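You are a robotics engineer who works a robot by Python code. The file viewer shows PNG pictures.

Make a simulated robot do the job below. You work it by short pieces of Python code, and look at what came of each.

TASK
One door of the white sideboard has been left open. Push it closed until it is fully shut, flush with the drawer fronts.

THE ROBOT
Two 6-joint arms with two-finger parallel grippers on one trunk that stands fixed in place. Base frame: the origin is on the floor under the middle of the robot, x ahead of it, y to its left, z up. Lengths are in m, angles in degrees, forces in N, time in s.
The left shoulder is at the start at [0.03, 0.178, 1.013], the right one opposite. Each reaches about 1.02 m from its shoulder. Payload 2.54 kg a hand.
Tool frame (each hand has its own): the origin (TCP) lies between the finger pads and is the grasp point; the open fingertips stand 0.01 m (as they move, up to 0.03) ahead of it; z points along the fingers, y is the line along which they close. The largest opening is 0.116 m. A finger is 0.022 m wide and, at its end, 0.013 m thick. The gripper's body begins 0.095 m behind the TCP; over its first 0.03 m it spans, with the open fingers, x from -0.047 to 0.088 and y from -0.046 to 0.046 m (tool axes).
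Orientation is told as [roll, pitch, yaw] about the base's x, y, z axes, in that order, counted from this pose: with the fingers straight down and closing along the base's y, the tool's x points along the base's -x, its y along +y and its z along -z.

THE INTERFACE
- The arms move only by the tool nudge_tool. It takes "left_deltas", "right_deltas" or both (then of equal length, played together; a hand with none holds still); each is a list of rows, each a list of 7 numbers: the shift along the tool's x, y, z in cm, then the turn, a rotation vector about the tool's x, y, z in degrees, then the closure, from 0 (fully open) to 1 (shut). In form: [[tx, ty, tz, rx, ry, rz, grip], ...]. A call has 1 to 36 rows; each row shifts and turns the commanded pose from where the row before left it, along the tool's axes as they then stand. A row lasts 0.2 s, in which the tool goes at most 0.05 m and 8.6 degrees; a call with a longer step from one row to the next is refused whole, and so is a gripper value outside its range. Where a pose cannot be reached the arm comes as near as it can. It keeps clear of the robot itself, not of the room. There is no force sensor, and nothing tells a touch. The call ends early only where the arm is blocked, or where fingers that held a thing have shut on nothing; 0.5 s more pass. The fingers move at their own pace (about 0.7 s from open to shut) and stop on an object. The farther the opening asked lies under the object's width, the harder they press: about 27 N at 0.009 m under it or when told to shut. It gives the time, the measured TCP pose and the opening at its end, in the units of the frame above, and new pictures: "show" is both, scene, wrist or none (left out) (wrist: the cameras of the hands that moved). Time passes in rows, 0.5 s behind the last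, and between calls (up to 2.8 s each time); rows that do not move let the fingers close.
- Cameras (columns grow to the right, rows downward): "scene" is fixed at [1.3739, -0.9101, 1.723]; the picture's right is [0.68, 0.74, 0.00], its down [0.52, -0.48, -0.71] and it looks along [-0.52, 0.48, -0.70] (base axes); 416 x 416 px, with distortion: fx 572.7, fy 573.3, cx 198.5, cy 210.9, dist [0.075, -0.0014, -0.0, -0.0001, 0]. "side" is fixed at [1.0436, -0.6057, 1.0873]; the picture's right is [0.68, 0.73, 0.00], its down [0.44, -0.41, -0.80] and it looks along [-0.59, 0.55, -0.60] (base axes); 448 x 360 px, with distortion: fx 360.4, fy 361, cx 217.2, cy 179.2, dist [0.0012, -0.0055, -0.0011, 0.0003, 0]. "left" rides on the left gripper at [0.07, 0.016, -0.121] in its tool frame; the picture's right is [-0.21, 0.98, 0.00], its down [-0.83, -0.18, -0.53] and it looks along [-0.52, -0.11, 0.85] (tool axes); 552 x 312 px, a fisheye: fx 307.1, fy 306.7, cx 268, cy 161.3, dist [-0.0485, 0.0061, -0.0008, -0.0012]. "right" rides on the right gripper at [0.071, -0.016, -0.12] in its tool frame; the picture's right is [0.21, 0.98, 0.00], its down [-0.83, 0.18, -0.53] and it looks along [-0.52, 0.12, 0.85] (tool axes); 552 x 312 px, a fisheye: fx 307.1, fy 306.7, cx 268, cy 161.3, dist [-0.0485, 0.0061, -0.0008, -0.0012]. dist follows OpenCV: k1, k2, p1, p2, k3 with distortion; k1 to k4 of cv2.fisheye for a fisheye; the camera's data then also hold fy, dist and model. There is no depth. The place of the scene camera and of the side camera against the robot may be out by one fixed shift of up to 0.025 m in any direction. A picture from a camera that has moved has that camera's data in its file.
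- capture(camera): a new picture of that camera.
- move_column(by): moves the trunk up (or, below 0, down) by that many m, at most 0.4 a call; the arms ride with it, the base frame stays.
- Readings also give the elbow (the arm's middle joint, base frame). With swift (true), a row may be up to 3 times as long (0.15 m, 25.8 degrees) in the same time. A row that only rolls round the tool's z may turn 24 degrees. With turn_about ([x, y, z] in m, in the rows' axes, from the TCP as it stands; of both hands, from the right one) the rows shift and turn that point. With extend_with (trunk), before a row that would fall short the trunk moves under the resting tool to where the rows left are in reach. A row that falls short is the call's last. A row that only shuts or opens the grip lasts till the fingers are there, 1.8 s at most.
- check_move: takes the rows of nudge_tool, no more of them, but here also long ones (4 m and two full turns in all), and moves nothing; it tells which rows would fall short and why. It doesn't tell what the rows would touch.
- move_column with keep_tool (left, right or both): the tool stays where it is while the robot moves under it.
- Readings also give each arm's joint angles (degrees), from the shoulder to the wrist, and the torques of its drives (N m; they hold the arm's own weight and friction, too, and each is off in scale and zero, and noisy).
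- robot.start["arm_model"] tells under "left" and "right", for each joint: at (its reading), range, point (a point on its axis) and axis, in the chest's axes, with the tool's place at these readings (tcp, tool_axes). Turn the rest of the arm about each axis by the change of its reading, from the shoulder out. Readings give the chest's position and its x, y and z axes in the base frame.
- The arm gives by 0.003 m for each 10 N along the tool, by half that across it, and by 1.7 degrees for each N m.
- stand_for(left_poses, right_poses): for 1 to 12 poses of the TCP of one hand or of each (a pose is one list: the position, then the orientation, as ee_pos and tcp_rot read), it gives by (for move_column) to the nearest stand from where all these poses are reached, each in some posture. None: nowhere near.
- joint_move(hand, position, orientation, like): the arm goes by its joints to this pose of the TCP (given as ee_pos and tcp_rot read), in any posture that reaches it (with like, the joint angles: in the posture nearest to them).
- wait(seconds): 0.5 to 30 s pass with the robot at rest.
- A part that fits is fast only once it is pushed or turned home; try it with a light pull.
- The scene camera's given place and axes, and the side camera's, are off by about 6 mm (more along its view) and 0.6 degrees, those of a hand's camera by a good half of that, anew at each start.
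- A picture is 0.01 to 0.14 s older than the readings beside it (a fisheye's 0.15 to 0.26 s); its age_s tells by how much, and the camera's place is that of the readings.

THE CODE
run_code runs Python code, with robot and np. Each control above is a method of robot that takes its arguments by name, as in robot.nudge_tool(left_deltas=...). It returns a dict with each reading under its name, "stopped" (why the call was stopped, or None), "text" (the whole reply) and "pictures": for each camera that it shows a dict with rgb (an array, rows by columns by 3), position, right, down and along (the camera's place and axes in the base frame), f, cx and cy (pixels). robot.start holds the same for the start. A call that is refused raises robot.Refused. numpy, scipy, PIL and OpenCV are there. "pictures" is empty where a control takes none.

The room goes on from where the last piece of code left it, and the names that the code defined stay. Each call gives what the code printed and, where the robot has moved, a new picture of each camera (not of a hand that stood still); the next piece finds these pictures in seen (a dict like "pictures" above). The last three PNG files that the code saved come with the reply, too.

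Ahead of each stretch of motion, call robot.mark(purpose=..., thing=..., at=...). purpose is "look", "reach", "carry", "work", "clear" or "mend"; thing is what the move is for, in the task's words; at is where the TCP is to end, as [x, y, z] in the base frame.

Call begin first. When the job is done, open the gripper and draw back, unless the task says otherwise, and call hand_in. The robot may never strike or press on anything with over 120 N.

Request:
begin()

```text
The code runs in /workdir/runs/start0.
t: 0.0
left_ee_pos: [0.6022, 0.1346, 0.814]
left_tcp_rot: [0.0, 0.1, 0.0]
left_opening: 0.1159
left_joint angles: [-4.3, 40.5, 0.0, 132.3, 0.0, 89.9, 4.3]
left_joint torques: [0.99, -32.82, 1.43, -9.86, 0.06, 0.2, -0.03]
left_elbow: [0.26, 0.1622, 1.2831]
right_ee_pos: [0.5053, -0.3228, 0.8855]
right_tcp_rot: [0.0, 0.0, -0.1]
right_opening: 0.1161
right_joint angles: [17.0, 23.0, 0.0, 128.8, 0.1, 89.9, -17.0]
right_joint torques: [0.44, -20.18, 0.58, -11.07, -0.18, -0.03, -0.28]
right_elbow: [0.1608, -0.2182, 1.3385]
trunk travel left (down, up): [-0.061, 0.479]
chest position: [0.0033, -0.0004, 1.0123]
chest axes: [[1.0, 0.0, -0.0031], [0.0, 1.0, 0.0005], [0.0031, -0.0005, 1.0]]
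at 0 s; pictures: scene, right, left, side
```

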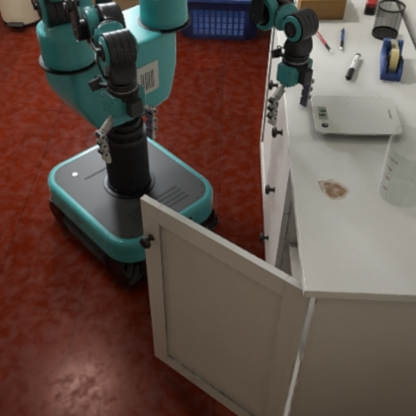

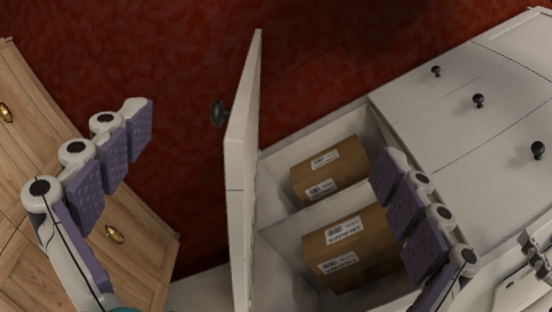

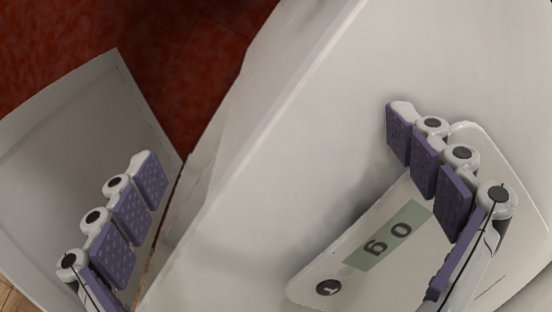

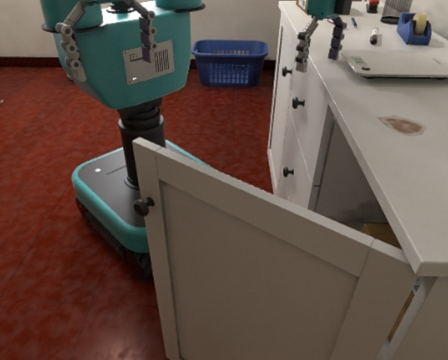

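```python
from PIL import Image
import cv2
print(robot.start.keys())
P=robot.start['pictures']
for k,p in P.items():
    print(k,{a:b for a,b in p.items() if a!='rgb'})
    im=Image.fromarray(p['rgb']); im.resize((im.width*3,im.height*3),Image.LANCZOS).save(f'{k}0.png')
print(robot.start['arm_model'])
```

```text
dict_keys(['stopped', 'text', 't', 'left_ee_pos', 'left_tcp_rot', 'left_opening', 'left_joint angles', 'left_joint torques', 'left_elbow', 'right_ee_pos', 'right_tcp_rot', 'right_opening', 'right_joint angles', 'right_joint torques', 'right_elbow', 'trunk travel left (down, up)', 'chest position', 'chest axes', 'pictures', 'arm_model'])
scene {'position': array([ 1.3739, -0.9101,  1.723 ]), 'right': array([0.6764, 0.7366, 0.    ]), 'down': array([ 0.5189, -0.4765, -0.7097]), 'along': array([-0.5228,  0.48  , -0.7045]), 'f': 572.7, 'cx': 198.5, 'cy': 210.9, 'fy': 573.3, 'dist': array([ 0.075 , -0.0014, -0.    , -0.0001,  0.    ]), 'model': 'radial', 'age_s': 0.042}
right {'position': array([ 0.4324, -0.3388,  1.0081]), 'right': array([-0.2136,  0.977 ,  0.0012]), 'down': array([0.8257, 0.1799, 0.5345]), 'along': array([ 0.522 ,  0.1152, -0.8452]), 'f': 307.1, 'cx': 268.0, 'cy': 161.3, 'fy': 306.7, 'dist': array([-0.0485,  0.0061, -0.0008, -0.0012]), 'model': 'fisheye', 'age_s': 0.179}
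left {'position': array([0.5322, 0.1499, 0.935 ]), 'right': array([2.134e-01, 9.770e-01, 5.000e-04]), 'down': array([ 0.8265, -0.1808,  0.5332]), 'along': array([ 0.5209, -0.1133, -0.8461]), 'f': 307.1, 'cx': 268.0, 'cy': 161.3, 'fy': 306.7, 'dist': array([-0.0485,  0.0061, -0.0008, -0.0012]), 'model': 'fisheye', 'age_s': 0.245}
side {'position': array([ 1.0436, -0.6057,  1.0873]), 'right': array([0.6802, 0.7331, 0.    ]), 'down': array([ 0.4378, -0.4062, -0.8021]), 'along': array([-0.588 ,  0.5455, -0.5972]), 'f': 360.4, 'cx': 217.2, 'cy': 179.2, 'fy': 361.0, 'dist': array([ 0.0012, -0.0055, -0.0011,  0.0003,  0.    ]), 'model': 'radial', 'age_s': 0.042}
{'left': {'at': [-4.34, 40.46, 0.0, 132.34, -0.01, 89.87, 4.34], 'range': [[-129.0, 129.0], [-52.0, 84.0], [0.0, 0.0], [28.0, 167.0], [-164.0, 164.0], [-115.0, 115.0], [-172.0, 172.0]], 'point': [[0.0273, 0.1786, -0.1624], [0.0268, 0.1787, 0.0013], [0.0952, 0.1735, 0.0822], [0.2548, 0.1615, 0.2711], [0.496, 0.1431, 0.052], [0.5958, 0.1355, 0.0523], [0.5961, 0.1355, -0.0127]], 'axis': [[-0.0031, 0.0005, 1.0], [0.0, 0.0, 0.0], [0.0, 0.0, 0.0], [0.0, 0.0, 0.0], [-0.9971, 0.0756, -0.0032], [0.0756, 0.9971, -0.0001], [-0.0054, 0.0006, 1.0]], 'slides': [False, False, False, False, False, False, False], 'tcp': [0.5971, 0.1354, -0.1927], 'tool_axes': [[-1.0, 0.0, -0.0054], [0.0, 1.0, -0.0006], [0.0054, -0.0006, -1.0]]}, 'right': {'at': [17.0, 23.03, 0.0, 128.8, 0.06, 89.85, -17.01], 'range': [[-129.0, 129.0], [-52.0, 84.0], [0.0, 0.0], [28.0, 167.0], [-164.0, 164.0], [-115.0, 115.0], [-172.0, 172.0]], 'point': [[0.0273, -0.1777, -0.1623], [0.0268, -0.1776, 0.0015], [0.0662, -0.1897, 0.0993], [0.1581, -0.2179, 0.3273], [0.402, -0.2923, 0.1236], [0.4976, -0.3216, 0.124], [0.498, -0.3216, 0.059]], 'axis': [[0.0031, -0.0005, -1.0],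 [0.0, 0.0, 0.0], [0.0, 0.0, 0.0], [0.0, 0.0, 0.0], [0.9563, -0.2924, 0.0032], [0.2924, 0.9563, 0.0014], [0.0059, -0.0003, -1.0]], 'slides': [False, False, False, False, False, False, False], 'tcp': [0.4991, -0.3217, -0.121], 'tool_axes': [[-1.0, -0.0002, -0.0059], [-0.0002, 1.0, -0.0003], [0.0059, -0.0003, -1.0]]}}
at 0 s; pictures: right0.png, left0.png, side0.png
```

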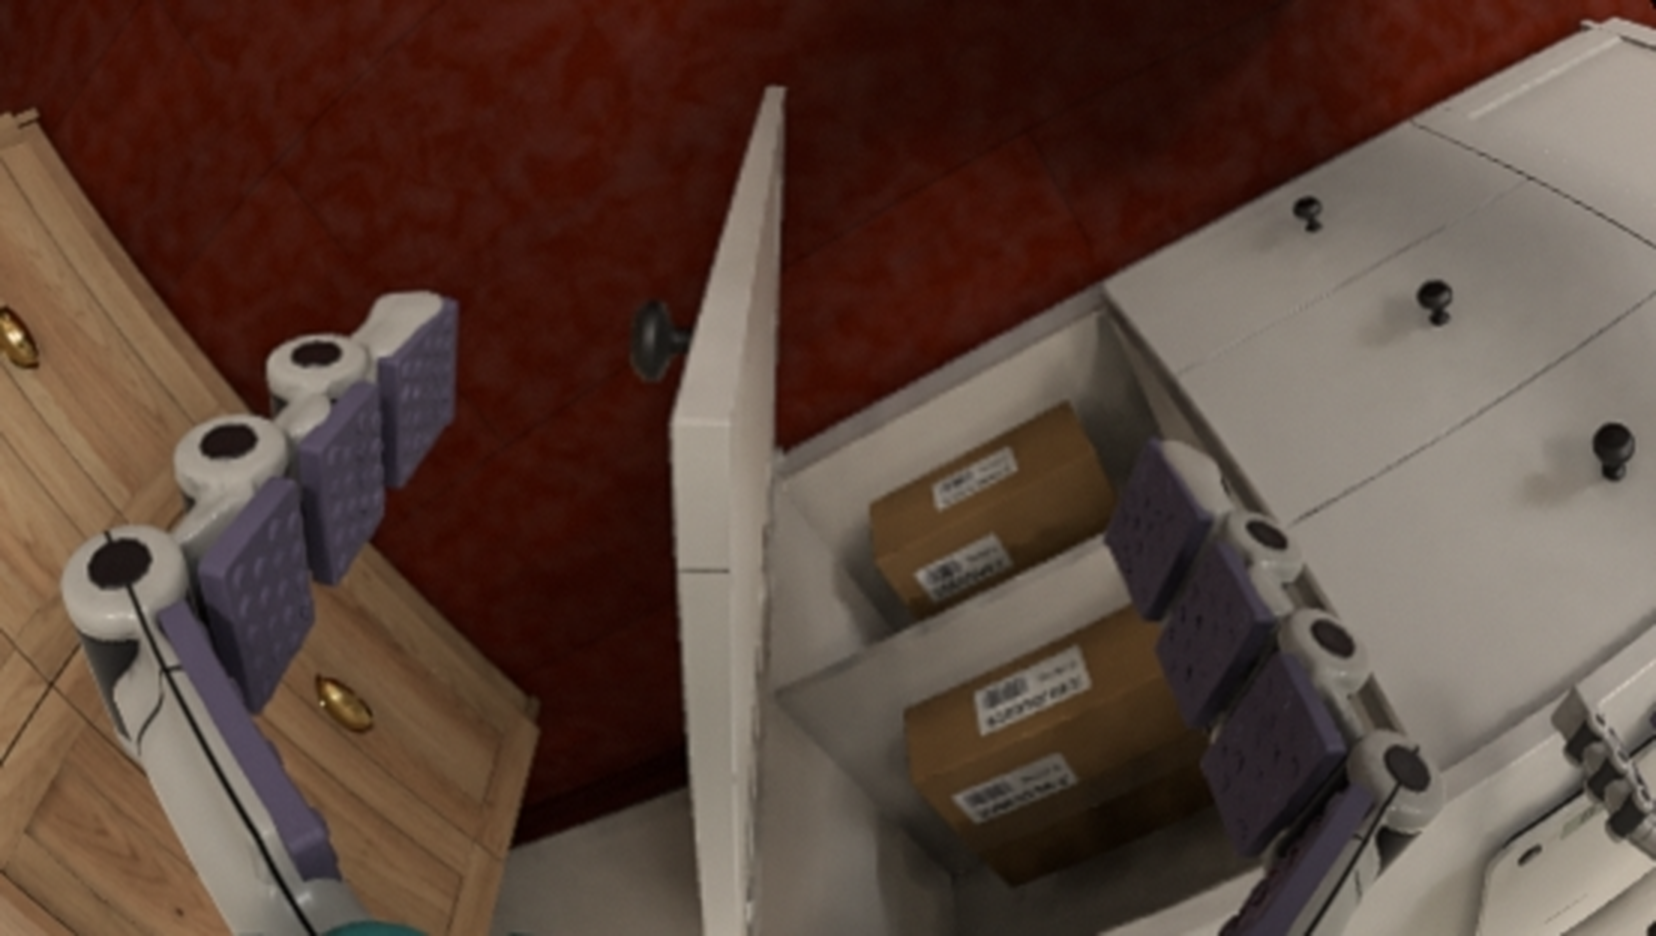

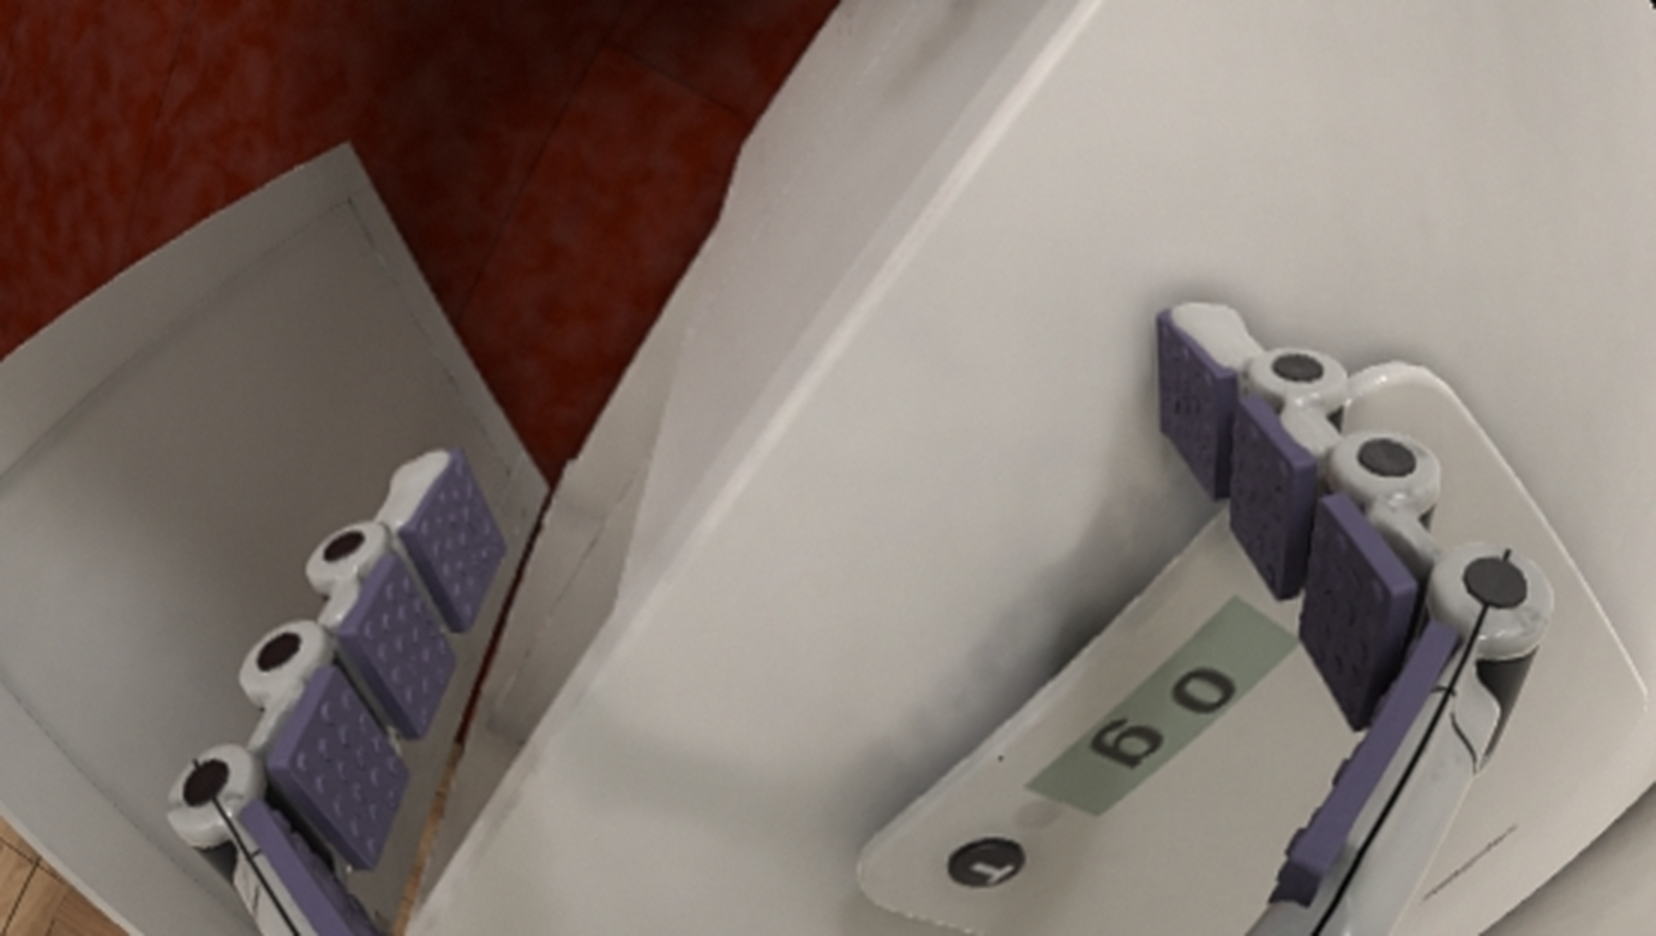

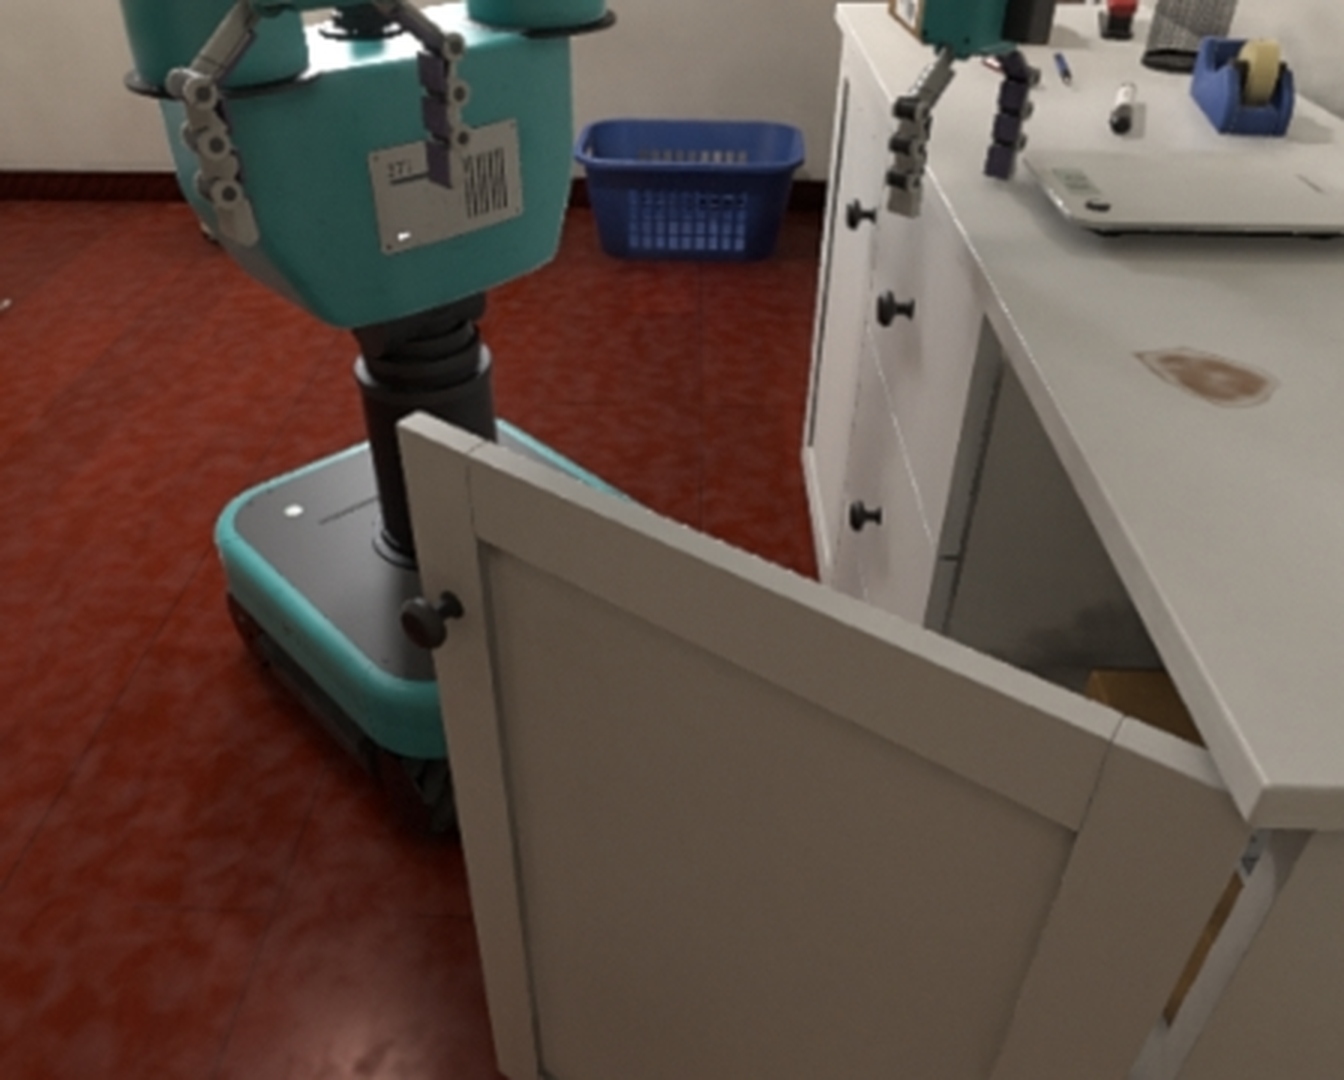

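View /workdir/runs/start0/scene0.png

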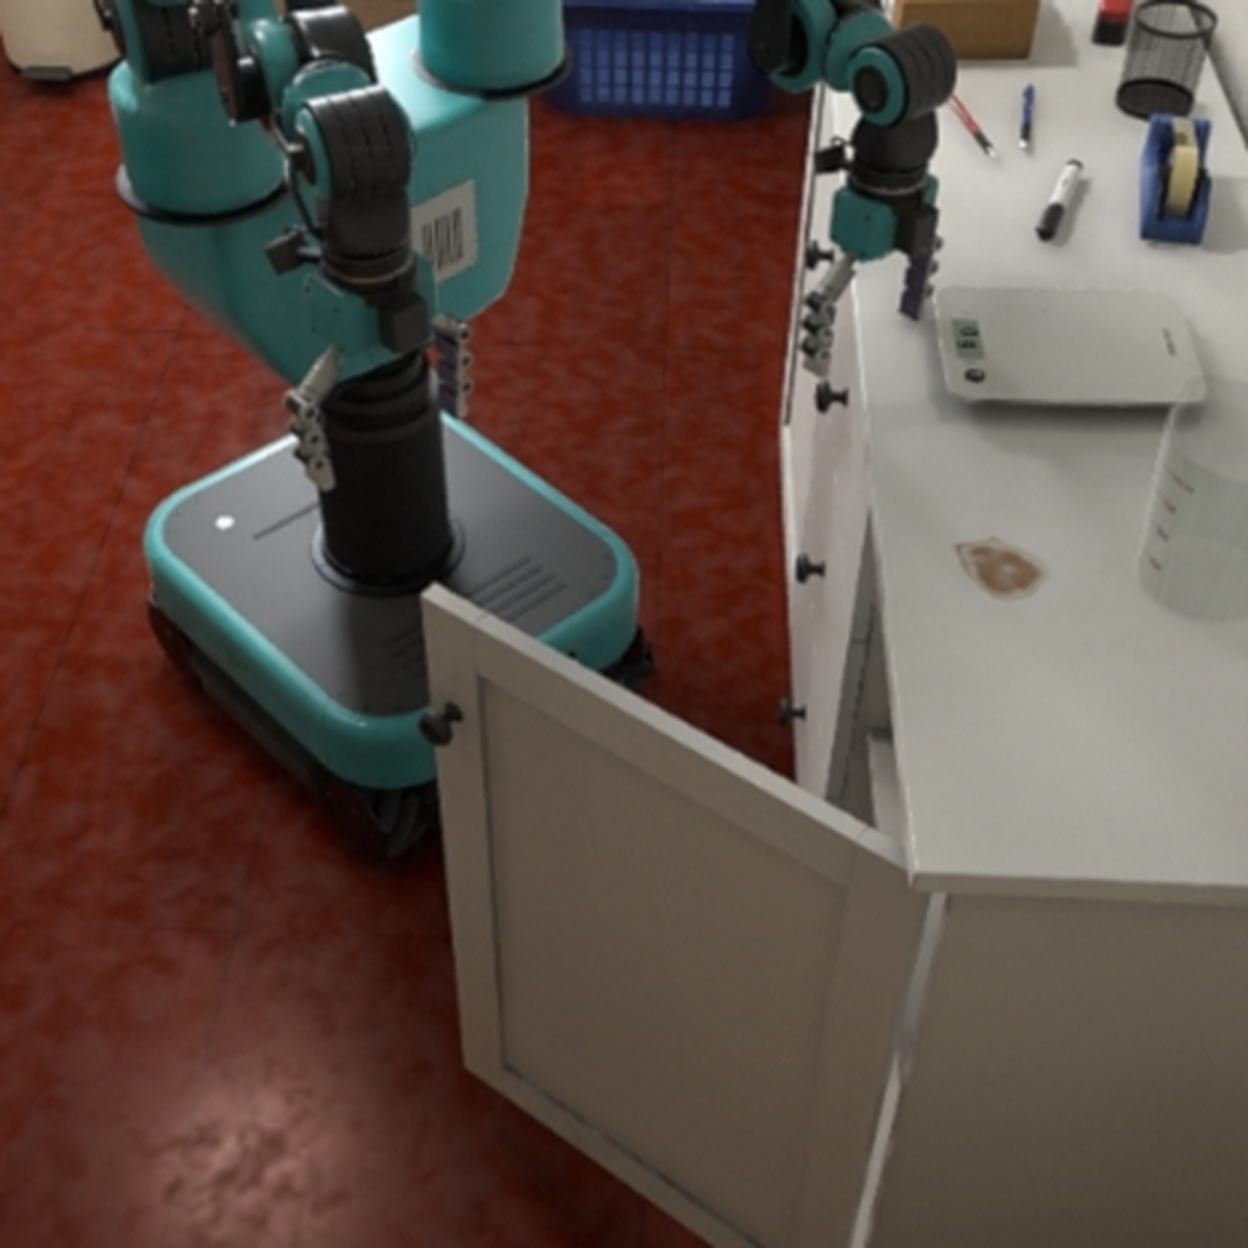

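```python
def ray(p,uv,s=3):
    uv=(np.array(uv,float)+0.5)/s-0.5
    K=np.array([[p['f'],0,p['cx']],[0,p['fy'],p['cy']],[0,0,1]])
    if p['model']=='fisheye': n=cv2.fisheye.undistortPoints(uv.reshape(1,1,2),K,np.array(p['dist'],float)).ravel()
    else: n=cv2.undistortPoints(uv.reshape(1,1,2),K,np.array(p['dist'],float)).ravel()
    d=n[0]*p['right']+n[1]*p['down']+p['along']
    return np.array(p['position'],float),d/np.linalg.norm(d)
def proj(p,X,s=3):
    X=np.atleast_2d(X)-p['position']
    c=np.stack([X@p['right'],X@p['down'],X@p['along']],1)
    K=np.array([[p['f'],0,p['cx']],[0,p['fy'],p['cy']],[0,0,1]])
    if p['model']=='fisheye': uv=cv2.fisheye.projectPoints(c.reshape(-1,1,3),np.zeros(3),np.zeros(3),K,np.array(p['dist'],float))[0]
    else: uv=cv2.projectPoints(c.reshape(-1,1,3),np.zeros(3),np.zeros(3),K,np.array(p['dist'],float))[0]
    return (uv.reshape(-1,2)+0.5)*s-0.5
def tri(obs,PP=None):
    PP=PP or P
    A=np.zeros((3,3));b=np.zeros(3);R=[]
    for k,uv in obs.items():
        o,d=ray(PP[k],uv);M=np.eye(3)-np.outer(d,d);A+=M;b+=M@o;R.append((o,M))
    X=np.linalg.solve(A,b)
    return X,[round(float(np.linalg.norm(M@(X-o))),4) for o,M in R]
def onz(p,uv,z):
    o,d=ray(p,uv);return o+d*(z-o[2])/d[2]
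pts={
'top_out':dict(scene=(421,596),side=(398,424),right=(671,422)),
'top_in':dict(scene=(436,583),side=(419,411),right=(731,423)),
'seam_out':dict(scene=(474,625),side=(468,455),right=(679,570)),
'seam_in':dict(scene=(488,614),side=(487,442),right=(729,571)),
'bot_out':dict(scene=(466,1063),right=(767,88)),
'bot_in':dict(left=(350,142),right=(786,88)),
'knob':dict(scene=(437,728),side=(422,624),right=(650,340)),
'k1':dict(scene=(824,397),side=(886,308),right=(1613,443)),
'k2':dict(scene=(803,568),side=(857,515),right=(1434,296)),
'k3':dict(scene=(785,712),right=(1307,209)),
'k4':dict(scene=(812,255),side=(853,214)),
'plate':dict(scene=(914,876),side=(1265,787)),
'hs_out':dict(scene=(855,840),side=(1113,735)),
'hs_in':dict(scene=(868,828),side=(1124,716)),
'button':dict(scene=(975,375),side=(1097,205),left=(986,861)),
'led':dict(scene=(224,522),side=(293,511)),
}
np.set_printoptions(precision=4,suppress=True)
for k,o in pts.items(): print(k,*tri(o))
for h in ['left','right']:
    t=np.array(robot.start[h+'_ee_pos'])
    for c in ['scene','side',h]:
        print(h,c,proj(P[c],[t+[0,-.058,-.01],t+[0,.058,-.01]]).round(0).tolist())
```

```text
top_out [ 0.5579 -0.3492  0.7815] [0.0073, 0.0073, 0.0017]
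top_in [ 0.5545 -0.3323  0.7821] [0.0076, 0.0076, 0.0017]
seam_out [ 0.6104 -0.339   0.7807] [0.0072, 0.0071, 0.0015]
seam_in [ 0.6075 -0.3235  0.7807] [0.0071, 0.0068, 0.0014]
bot_out [ 0.5547 -0.3479  0.1026] [0.0009, 0.0009]
bot_in [ 0.5567 -0.3308  0.0723] [0.0022, 0.0022]
knob [ 0.5883 -0.369   0.6649] [0.0081, 0.0081, 0.001]
k1 [0.5037 0.197  0.6638] [0.0105, 0.0088, 0.0038]
k2 [0.5036 0.1956 0.4302] [0.0115, 0.0104, 0.0028]
k3 [0.5037 0.1895 0.213 ] [0.0042, 0.0042]
k4 [0.2607 0.4539 0.616 ] [0.0001, 0.0001]
plate [ 1.0035 -0.2832  0.8001] [0.0035, 0.0035]
hs_out [ 0.9478 -0.2736  0.7766] [0.0046, 0.0046]
hs_in [ 0.9439 -0.2543  0.7702] [0.0044, 0.0044]
button [0.6988 0.1531 0.8225] [0.0064, 0.0085, 0.0033]
led [-0.275  -0.0959  0.1715] [0.0128, 0.0128]
left scene [[828.0, 387.0], [914.0, 334.0]]
left side [[923.0, 209.0], [1010.0, 174.0]]
left left [[485.0, 492.0], [1149.0, 365.0]]
right scene [[336.0, 500.0], [455.0, 435.0]]
right side [[268.0, 237.0], [453.0, 186.0]]
right right [[466.0, 376.0], [1119.0, 499.0]]
at 0 s; pictures: none, as the robot has not moved
```

```python
from PIL import ImageDraw
def crops(items,name,PP=None,half=60,z=4,cols=3):
    PP=PP or P
    W=2*half*z
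    rows=(len(items)+cols-1)//cols
    out=Image.new('RGB',(W*cols,W*rows))
    for i,(c,(u,v)) in enumerate(items):
        im=Image.fromarray(PP[c]['rgb'])
        im=im.transform((W,W),Image.EXTENT,((u-half)/3,(v-half)/3,(u+half)/3,(v+half)/3),Image.BICUBIC)
        a=np.array(im).astype(float);a=255*(a/255)**0.7
        im=Image.fromarray(a.astype(np.uint8))
        d=ImageDraw.Draw(im)
        for x in range(int(np.ceil((u-half)/20)*20),u+half,20):
            X=(x+.5-(u-half))*z; d.line([(X,0),(X,8)],fill='yellow'); d.text((X+2,8),str(x),fill='yellow')
            for y in range(int(np.ceil((v-half)/20)*20),v+half,20):
                Y=(y+.5-(v-half))*z; d.ellipse([X-1,Y-1,X+1,Y+1],fill='cyan')
        for y in range(int(np.ceil((v-half)/20)*20),v+half,20):
            Y=(y+.5-(v-half))*z; d.line([(0,Y),(8,Y)],fill='yellow'); d.text((10,Y-4),str(y),fill='yellow')
        d.text((W-50,W-15),c,fill='yellow')
        out.paste(im,(W*(i%cols),W*(i//cols)))
    out.save(name)
crops([('scene',(325,460)),('scene',(450,390)),('scene',(820,350)),('scene',(912,295)),('side',(230,210)),('side',(445,155)),('side',(905,185)),('side',(1000,150))],'a.png',cols=4,z=3)
crops([('scene',(455,610)),('side',(440,435)),('right',(700,430)),('scene',(890,860)),('side',(1240,800)),('side',(1120,735))],'b.png')
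```

```text
at 0 s; pictures: a.png, b.png
```

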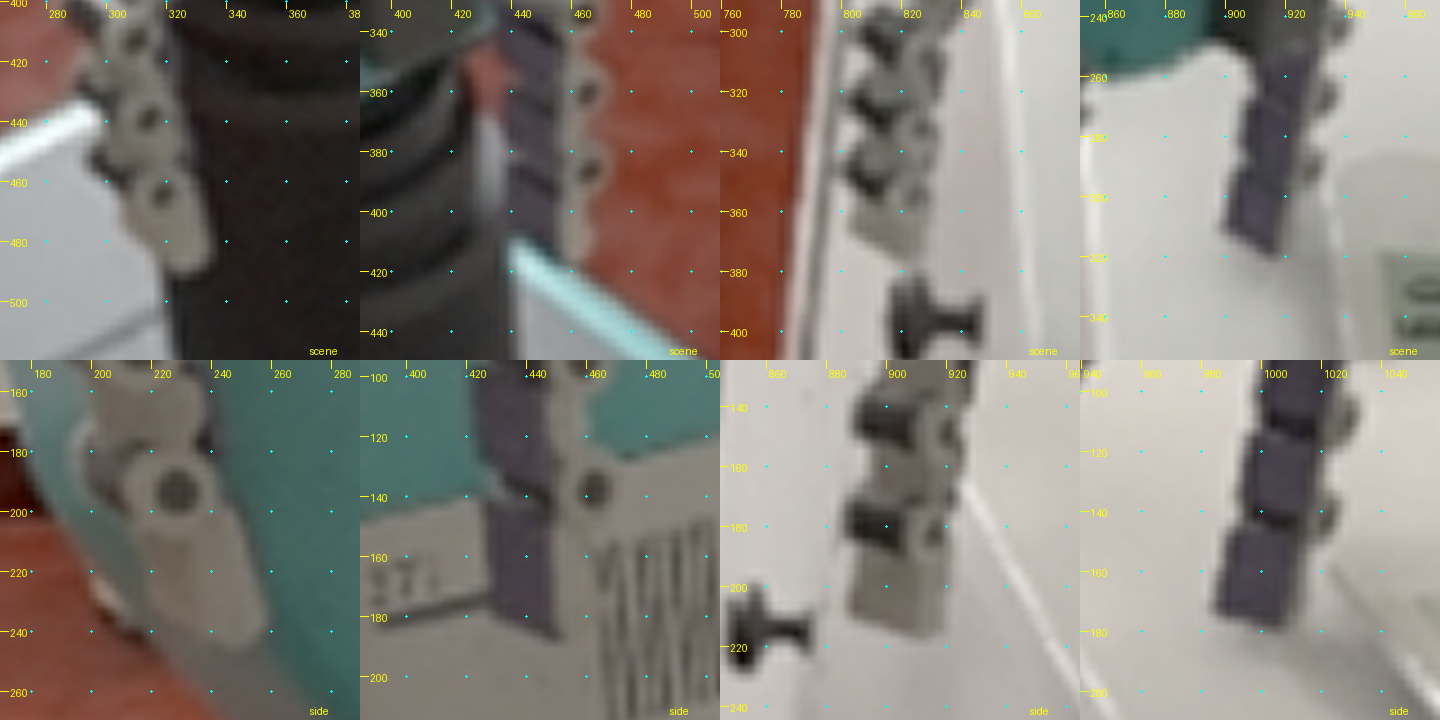

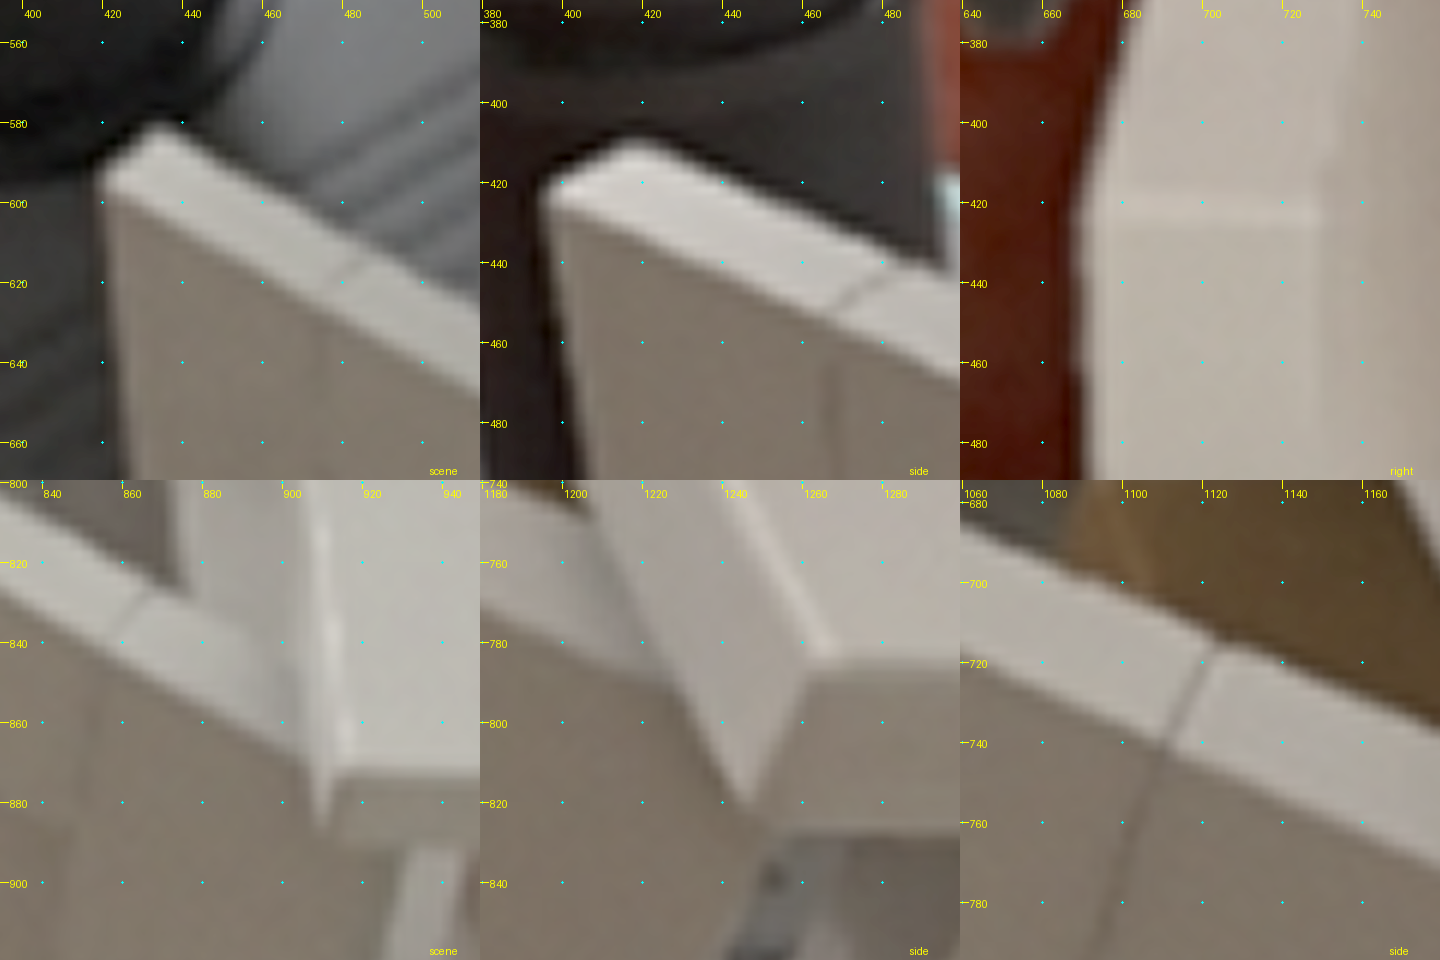

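```python
from scipy.optimize import least_squares
from scipy.spatial.transform import Rotation as Rot
pts['top_out']=dict(scene=(419,594),side=(396,423),right=(670,422))
pts['top_in']=dict(scene=(435,582),side=(418,410),right=(730,423))
pts['seam_in']=dict(scene=(488,613),side=(486,440),right=(729,571))
pts['hs_out']=dict(scene=(856,842),side=(1111,740))
pts['hs_in']=dict(scene=(867,826),side=(1124,715))
pts['plate']=dict(scene=(914,873),side=(1263,787))
del pts['led']
cams=['scene','side','right','left']
tl=np.array(robot.start['left_ee_pos']);tr=np.array(robot.start['right_ee_pos'])
tips=[(tr,1,dict(scene=(447,415),side=(439,184))),(tr,-1,dict(scene=(315,482),side=(228,238))),
      (tl,1,dict(scene=(907,316),side=(996,177))),(tl,-1,dict(scene=(812,371),side=(900,214)))]
names=list(pts)
def adj(p,v):
    R=Rot.from_rotvec(v[3:6]).as_matrix();q=dict(p);q['position']=p['position']+v[:3]
    for k in ['right','down','along']: q[k]=R@p[k]
    return q
def camset(x):
    Q={}
    for i,c in enumerate(cams):
        v=x[6*i:6*i+6].copy()
        if i<2: v[:3]+=x[24:27]
        Q[c]=adj(P[c],v)
    return Q
def res(x):
    Q=camset(x);r=[]
    for i,c in enumerate(cams):
        s=1 if i<2 else .55
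        r+=list(x[6*i:6*i+3]/(0.005*s))+list(x[6*i+3:6*i+6]/(np.radians(.45)*s))
    r+=list(x[24:27]/0.012)+[(x[27]-0.01)/0.003,(x[28]-0.068)/0.003]
    X=x[29:].reshape(-1,3);D=dict(zip(names,X))
    for n,p in zip(names,X):
        for c,uv in pts[n].items(): r+=list((proj(Q[c],p)[0]-uv)/2.)
    for t,s,o in tips:
        p=t+[0,0.058 if s>0 else -x[28],-x[27]]
        for c,uv in o.items(): r+=list((proj(Q[c],p)[0]-uv)/3.)
    for n in ['top_in','seam_out','seam_in','hs_out','hs_in']: r.append((D[n][2]-D['top_out'][2])/0.001)
    r+=list((D['top_out']-D['bot_out'])[:2]/0.001)+list((D['top_in']-D['bot_in'])[:2]/0.001)+list((D['k1']-D['k2'])[:2]/0.001)+list((D['k1']-D['k3'])[:2]/0.001)
    return np.array(r)
x0=np.r_[np.zeros(27),0.01,0.068,np.concatenate([tri(pts[n])[0] for n in names])]
s=least_squares(res,x0,x_scale=0.01,loss='soft_l1')
print(s.cost, s.x[:24].reshape(4,6),s.x[24:29])
Q=camset(s.x);D=dict(zip(names,s.x[29:].reshape(-1,3)));xs=s.x.copy()
for n in names: print(n,D[n],{c:(proj(Q[c],D[n])[0]-uv).round(1).tolist() for c,uv in pts[n].items()})
```

```text
7.132152740041142 [[ 0.0008 -0.0002 -0.0002 -0.0018 -0.0062  0.0021]
 [ 0.0003  0.0002 -0.0004  0.0078  0.0055 -0.0044]
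 [ 0.001   0.0024 -0.0005 -0.0016 -0.0066  0.0006]
 [ 0.0004 -0.0005 -0.001   0.0002 -0.0016  0.0009]] [ 0.0072  0.0004 -0.0035  0.0076  0.0698]
top_out [ 0.5654 -0.3477  0.7764] {'scene': [1.9, 0.8], 'side': [-0.2, -0.2], 'right': [-0.0, -0.6]}
top_in [ 0.562  -0.3306  0.7767] {'scene': [0.1, 0.4], 'side': [0.3, -0.1], 'right': [0.2, -0.4]}
seam_out [ 0.6194 -0.3375  0.7757] {'scene': [0.5, -0.1], 'side': [-1.2, -0.7], 'right': [0.1, 0.6]}
seam_in [ 0.6156 -0.3217  0.7763] {'scene': [-1.1, -0.7], 'side': [0.3, 0.4], 'right': [0.1, 0.3]}
bot_out [ 0.5653 -0.3477  0.0796] {'scene': [-0.8, 0.3], 'right': [0.2, 0.8]}
bot_in [ 0.5618 -0.3304  0.0732] {'left': [0.3, 0.5], 'right': [-0.9, 0.1]}
knob [ 0.596  -0.3674  0.6584] {'scene': [-1.9, 0.3], 'side': [0.5, -0.0], 'right': [0.3, 0.3]}
k1 [0.511  0.2006 0.6603] {'scene': [-0.2, -0.7], 'side': [-0.2, 0.3], 'right': [-0.5, 0.2]}
k2 [0.5111 0.2006 0.4249] {'scene': [-0.1, -0.1], 'side': [0.2, -0.0], 'right': [0.1, -0.2]}
k3 [0.511  0.2005 0.1891] {'scene': [0.6, -0.1], 'right': [-0.1, -0.2]}
k4 [0.3285 0.3819 0.6589] {'scene': [0.2, 0.1], 'side': [-0.2, -0.0]}
plate [ 1.0129 -0.2836  0.7981] {'scene': [-0.1, -0.6], 'side': [0.1, 0.3]}
hs_out [ 0.9604 -0.2781  0.7764] {'scene': [-0.2, -0.6], 'side': [0.1, 0.3]}
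hs_in [ 0.9571 -0.2621  0.7765] {'scene': [0.6, 0.2], 'side': [-0.4, -0.0]}
button [0.7092 0.1524 0.8192] {'scene': [-0.2, -0.3], 'side': [0.5, -0.1], 'left': [-0.1, -0.1]}
at 0 s; pictures: none, as the robot has not moved
```

```python
print('wood',onz(Q['right'],(35,115),0.0),onz(Q['right'],(538,700),0.0))
E=np.array([onz(Q['scene'],(914,873),.799),onz(Q['scene'],(872,480),.799),onz(Q['side'],(1263,787),.799),onz(Q['side'],(985,270),.799),onz(Q['side'],(838,5),.799),onz(Q['left'],(1095,0),.799),onz(Q['left'],(770,440),.799)])
print(E, E[:,0]+E[:,1])
print('drawer bottom',onz(Q['right'],(1105,285),0.078),onz(Q['right'],(1413,121),0.078))
u=(D['hs_out']-D['top_out'])[:2];L=np.linalg.norm(u);u/=L
W=L+np.linalg.norm(D['seam_out']-D['top_out'])
H=D['top_out'][:2]+u*W
th0=np.degrees(np.arctan2(-u[1],-u[0]))%360
print(W,H,th0,'knob off',np.cross(np.r_[u,0],D['knob']-D['top_out'])[2])
R0=np.diag([-1.,1,-1])
def Rrpy(r): return Rot.from_euler('xyz',r,degrees=True).as_matrix()@R0
def Rht(h,t): return Rrpy([0,-t,h])
def doorpt(th,r,off,z):
    a=np.radians(th);d=np.array([np.cos(a),np.sin(a)]);n=np.array([-d[1],d[0]])
    return np.r_[H+r*d+off*n,z]
def rows_from(p,R,poses):
    rows=[]
    for q,S,g in poses:
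        rows.append([*(R.T@(q-p)*100),*Rot.from_matrix(R.T@S).as_rotvec(degrees=True),g]);p,R=q,S
    return [[float(v) for v in r] for r in rows]
p0=np.array(robot.start['right_ee_pos']);Rs=Rrpy(robot.start['right_tcp_rot'])
TILT=48;R1=Rht(75,TILT);TIP=0.028
p1=doorpt(th0,0.385,0.03,0.738)-R1[:,2]*TIP
N=14
c1=p0+[0.03,-0.06,0.0];c2=p1+[-0.02,-0.035,0.08]
rv=Rot.from_matrix(Rs.T@R1).as_rotvec()
v=np.minimum(np.minimum(np.arange(N)+.7,np.arange(N)[::-1]+.7)/2.5,1);S=np.cumsum(v)/v.sum()
app=[]
for s_ in S:
    q=(1-s_)**3*p0+3*s_*(1-s_)**2*c1+3*s_**2*(1-s_)*c2+s_**3*p1
    R=Rs@Rot.from_rotvec(rv*s_).as_matrix();app.append((q,R,1.0))
    t=q+R[:,2]*TIP;dd=t[:2]-H
    print(q,'tip r,off,z',round(-dd@u,3),round(dd@[u[1],-u[0]],3),round(t[2],3))
rowsA=rows_from(p0,Rs,app);print(np.array(rowsA))
push=[]
for s_ in np.linspace(0,1,12):
    R=Rht(75-28*s_,TILT);push.append((doorpt(th0+(135-th0)*s_,0.385,0.007,0.738)-R[:,2]*TIP,R,1.0))
print(robot.check_move(right_deltas=rows_from(p0,Rs,app+push))['text'])
# overlay
for c in ['scene','side','right']:
    im=Image.open(f'{c}0.png').convert('RGB');d=ImageDraw.Draw(im)
    for th,col,ww in [(th0,'lime',W),(135,'blue',W),(135,'cyan',3*W+.008)]:
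        C=[doorpt(th,0,0,.776),doorpt(th,ww,0,.776),doorpt(th,ww,0,.078),doorpt(th,0,0,.078)]
        for a,b in zip(C,C[1:]+C[:1]):
            d.line([tuple(x) for x in proj(Q[c],np.linspace(a,b,30))],fill=col)
    im.save(f'ov_{c}.png')
```

```text
wood [ 0.6814 -1.4287  0.    ] [ 1.5663 -0.536   0.    ]
[[ 1.0136 -0.2846  0.799 ]
 [ 0.7284  0.0005  0.799 ]
 [ 1.013  -0.2845  0.799 ]
 [ 0.696   0.0356  0.799 ]
 [ 0.0385  0.6906  0.799 ]
 [ 0.5429  0.1908  0.799 ]
 [ 0.606   0.1276  0.799 ]] [0.729  0.7289 0.7285 0.7316 0.729  0.7337 0.7336]
drawer bottom [0.6866 0.0581 0.078 ] [0.3617 0.3816 0.078 ]
0.4560730986783873 [ 1.0145 -0.2686] 189.99365855378386 knob off -0.024682445942894198
[ 0.5075 -0.327   0.8854] tip r,off,z 0.509 -0.031 0.857
[ 0.5135 -0.3368  0.8846] tip r,off,z 0.504 -0.021 0.857
[ 0.5237 -0.3503  0.8816] tip r,off,z 0.494 -0.007 0.854
[ 0.5352 -0.3625  0.8767] tip r,off,z 0.483 0.006 0.849
[ 0.5477 -0.3733  0.87  ] tip r,off,z 0.472 0.017 0.843
[ 0.5608 -0.3823  0.8614] tip r,off,z 0.459 0.026 0.835
[ 0.574  -0.3895  0.8511] tip r,off,z 0.446 0.034 0.826
[ 0.587  -0.3948  0.8391] tip r,off,z 0.434 0.04 0.815
[ 0.5994 -0.3978  0.8255] tip r,off,z 0.422 0.043 0.802
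[ 0.6109 -0.3985  0.8103] tip r,off,z 0.41 0.044 0.788
[ 0.6209 -0.3967  0.7936] tip r,off,z 0.4 0.042 0.772
[ 0.6292 -0.3921  0.7754] tip r,off,z 0.392 0.037 0.756
[ 0.6337 -0.3874  0.7623] tip r,off,z 0.387 0.032 0.743
[ 0.6352 -0.385   0.7567] tip r,off,z 0.385 0.03 0.738
[[-0.2203 -0.4186  0.008  -0.7362 -0.9578 -1.6536  1.    ]
 [-0.5683 -1.0007  0.0829 -1.788  -2.326  -4.016   1.    ]
 [-0.8663 -1.4549  0.2861 -2.6295 -3.4206 -5.9059  1.    ]
 [-0.8267 -1.4631  0.4829 -2.6295 -3.4206 -5.9059  1.    ]
 [-0.7381 -1.47    0.6784 -2.6295 -3.4206 -5.9059  1.    ]
 [-0.6057 -1.4633  0.8677 -2.6295 -3.4206 -5.9059  1.    ]
 [-0.4369 -1.4321  1.0479 -2.6295 -3.4206 -5.9059  1.    ]
 [-0.2418 -1.3672  1.218  -2.6295 -3.4206 -5.9059  1.    ]
 [-0.0316 -1.2618  1.3792 -2.6295 -3.4206 -5.9059  1.    ]
 [ 0.1811 -1.1113  1.5345 -2.6295 -3.4206 -5.9059  1.    ]
 [ 0.3838 -0.9145  1.6885 -2.6295 -3.4206 -5.9059  1.    ]
 [ 0.564  -0.6728  1.8479 -2.6295 -3.4206 -5.9059  1.    ]
 [ 0.487  -0.3008  1.3474 -1.788  -2.326  -4.016   1.    ]
 [ 0.2252 -0.0841  0.5762 -0.7362 -0.9578 -1.6536  1.    ]]
every row is in reach
at 0 s; pictures: scene, side, ov_scene.png, ov_side.png, ov_right.png
```

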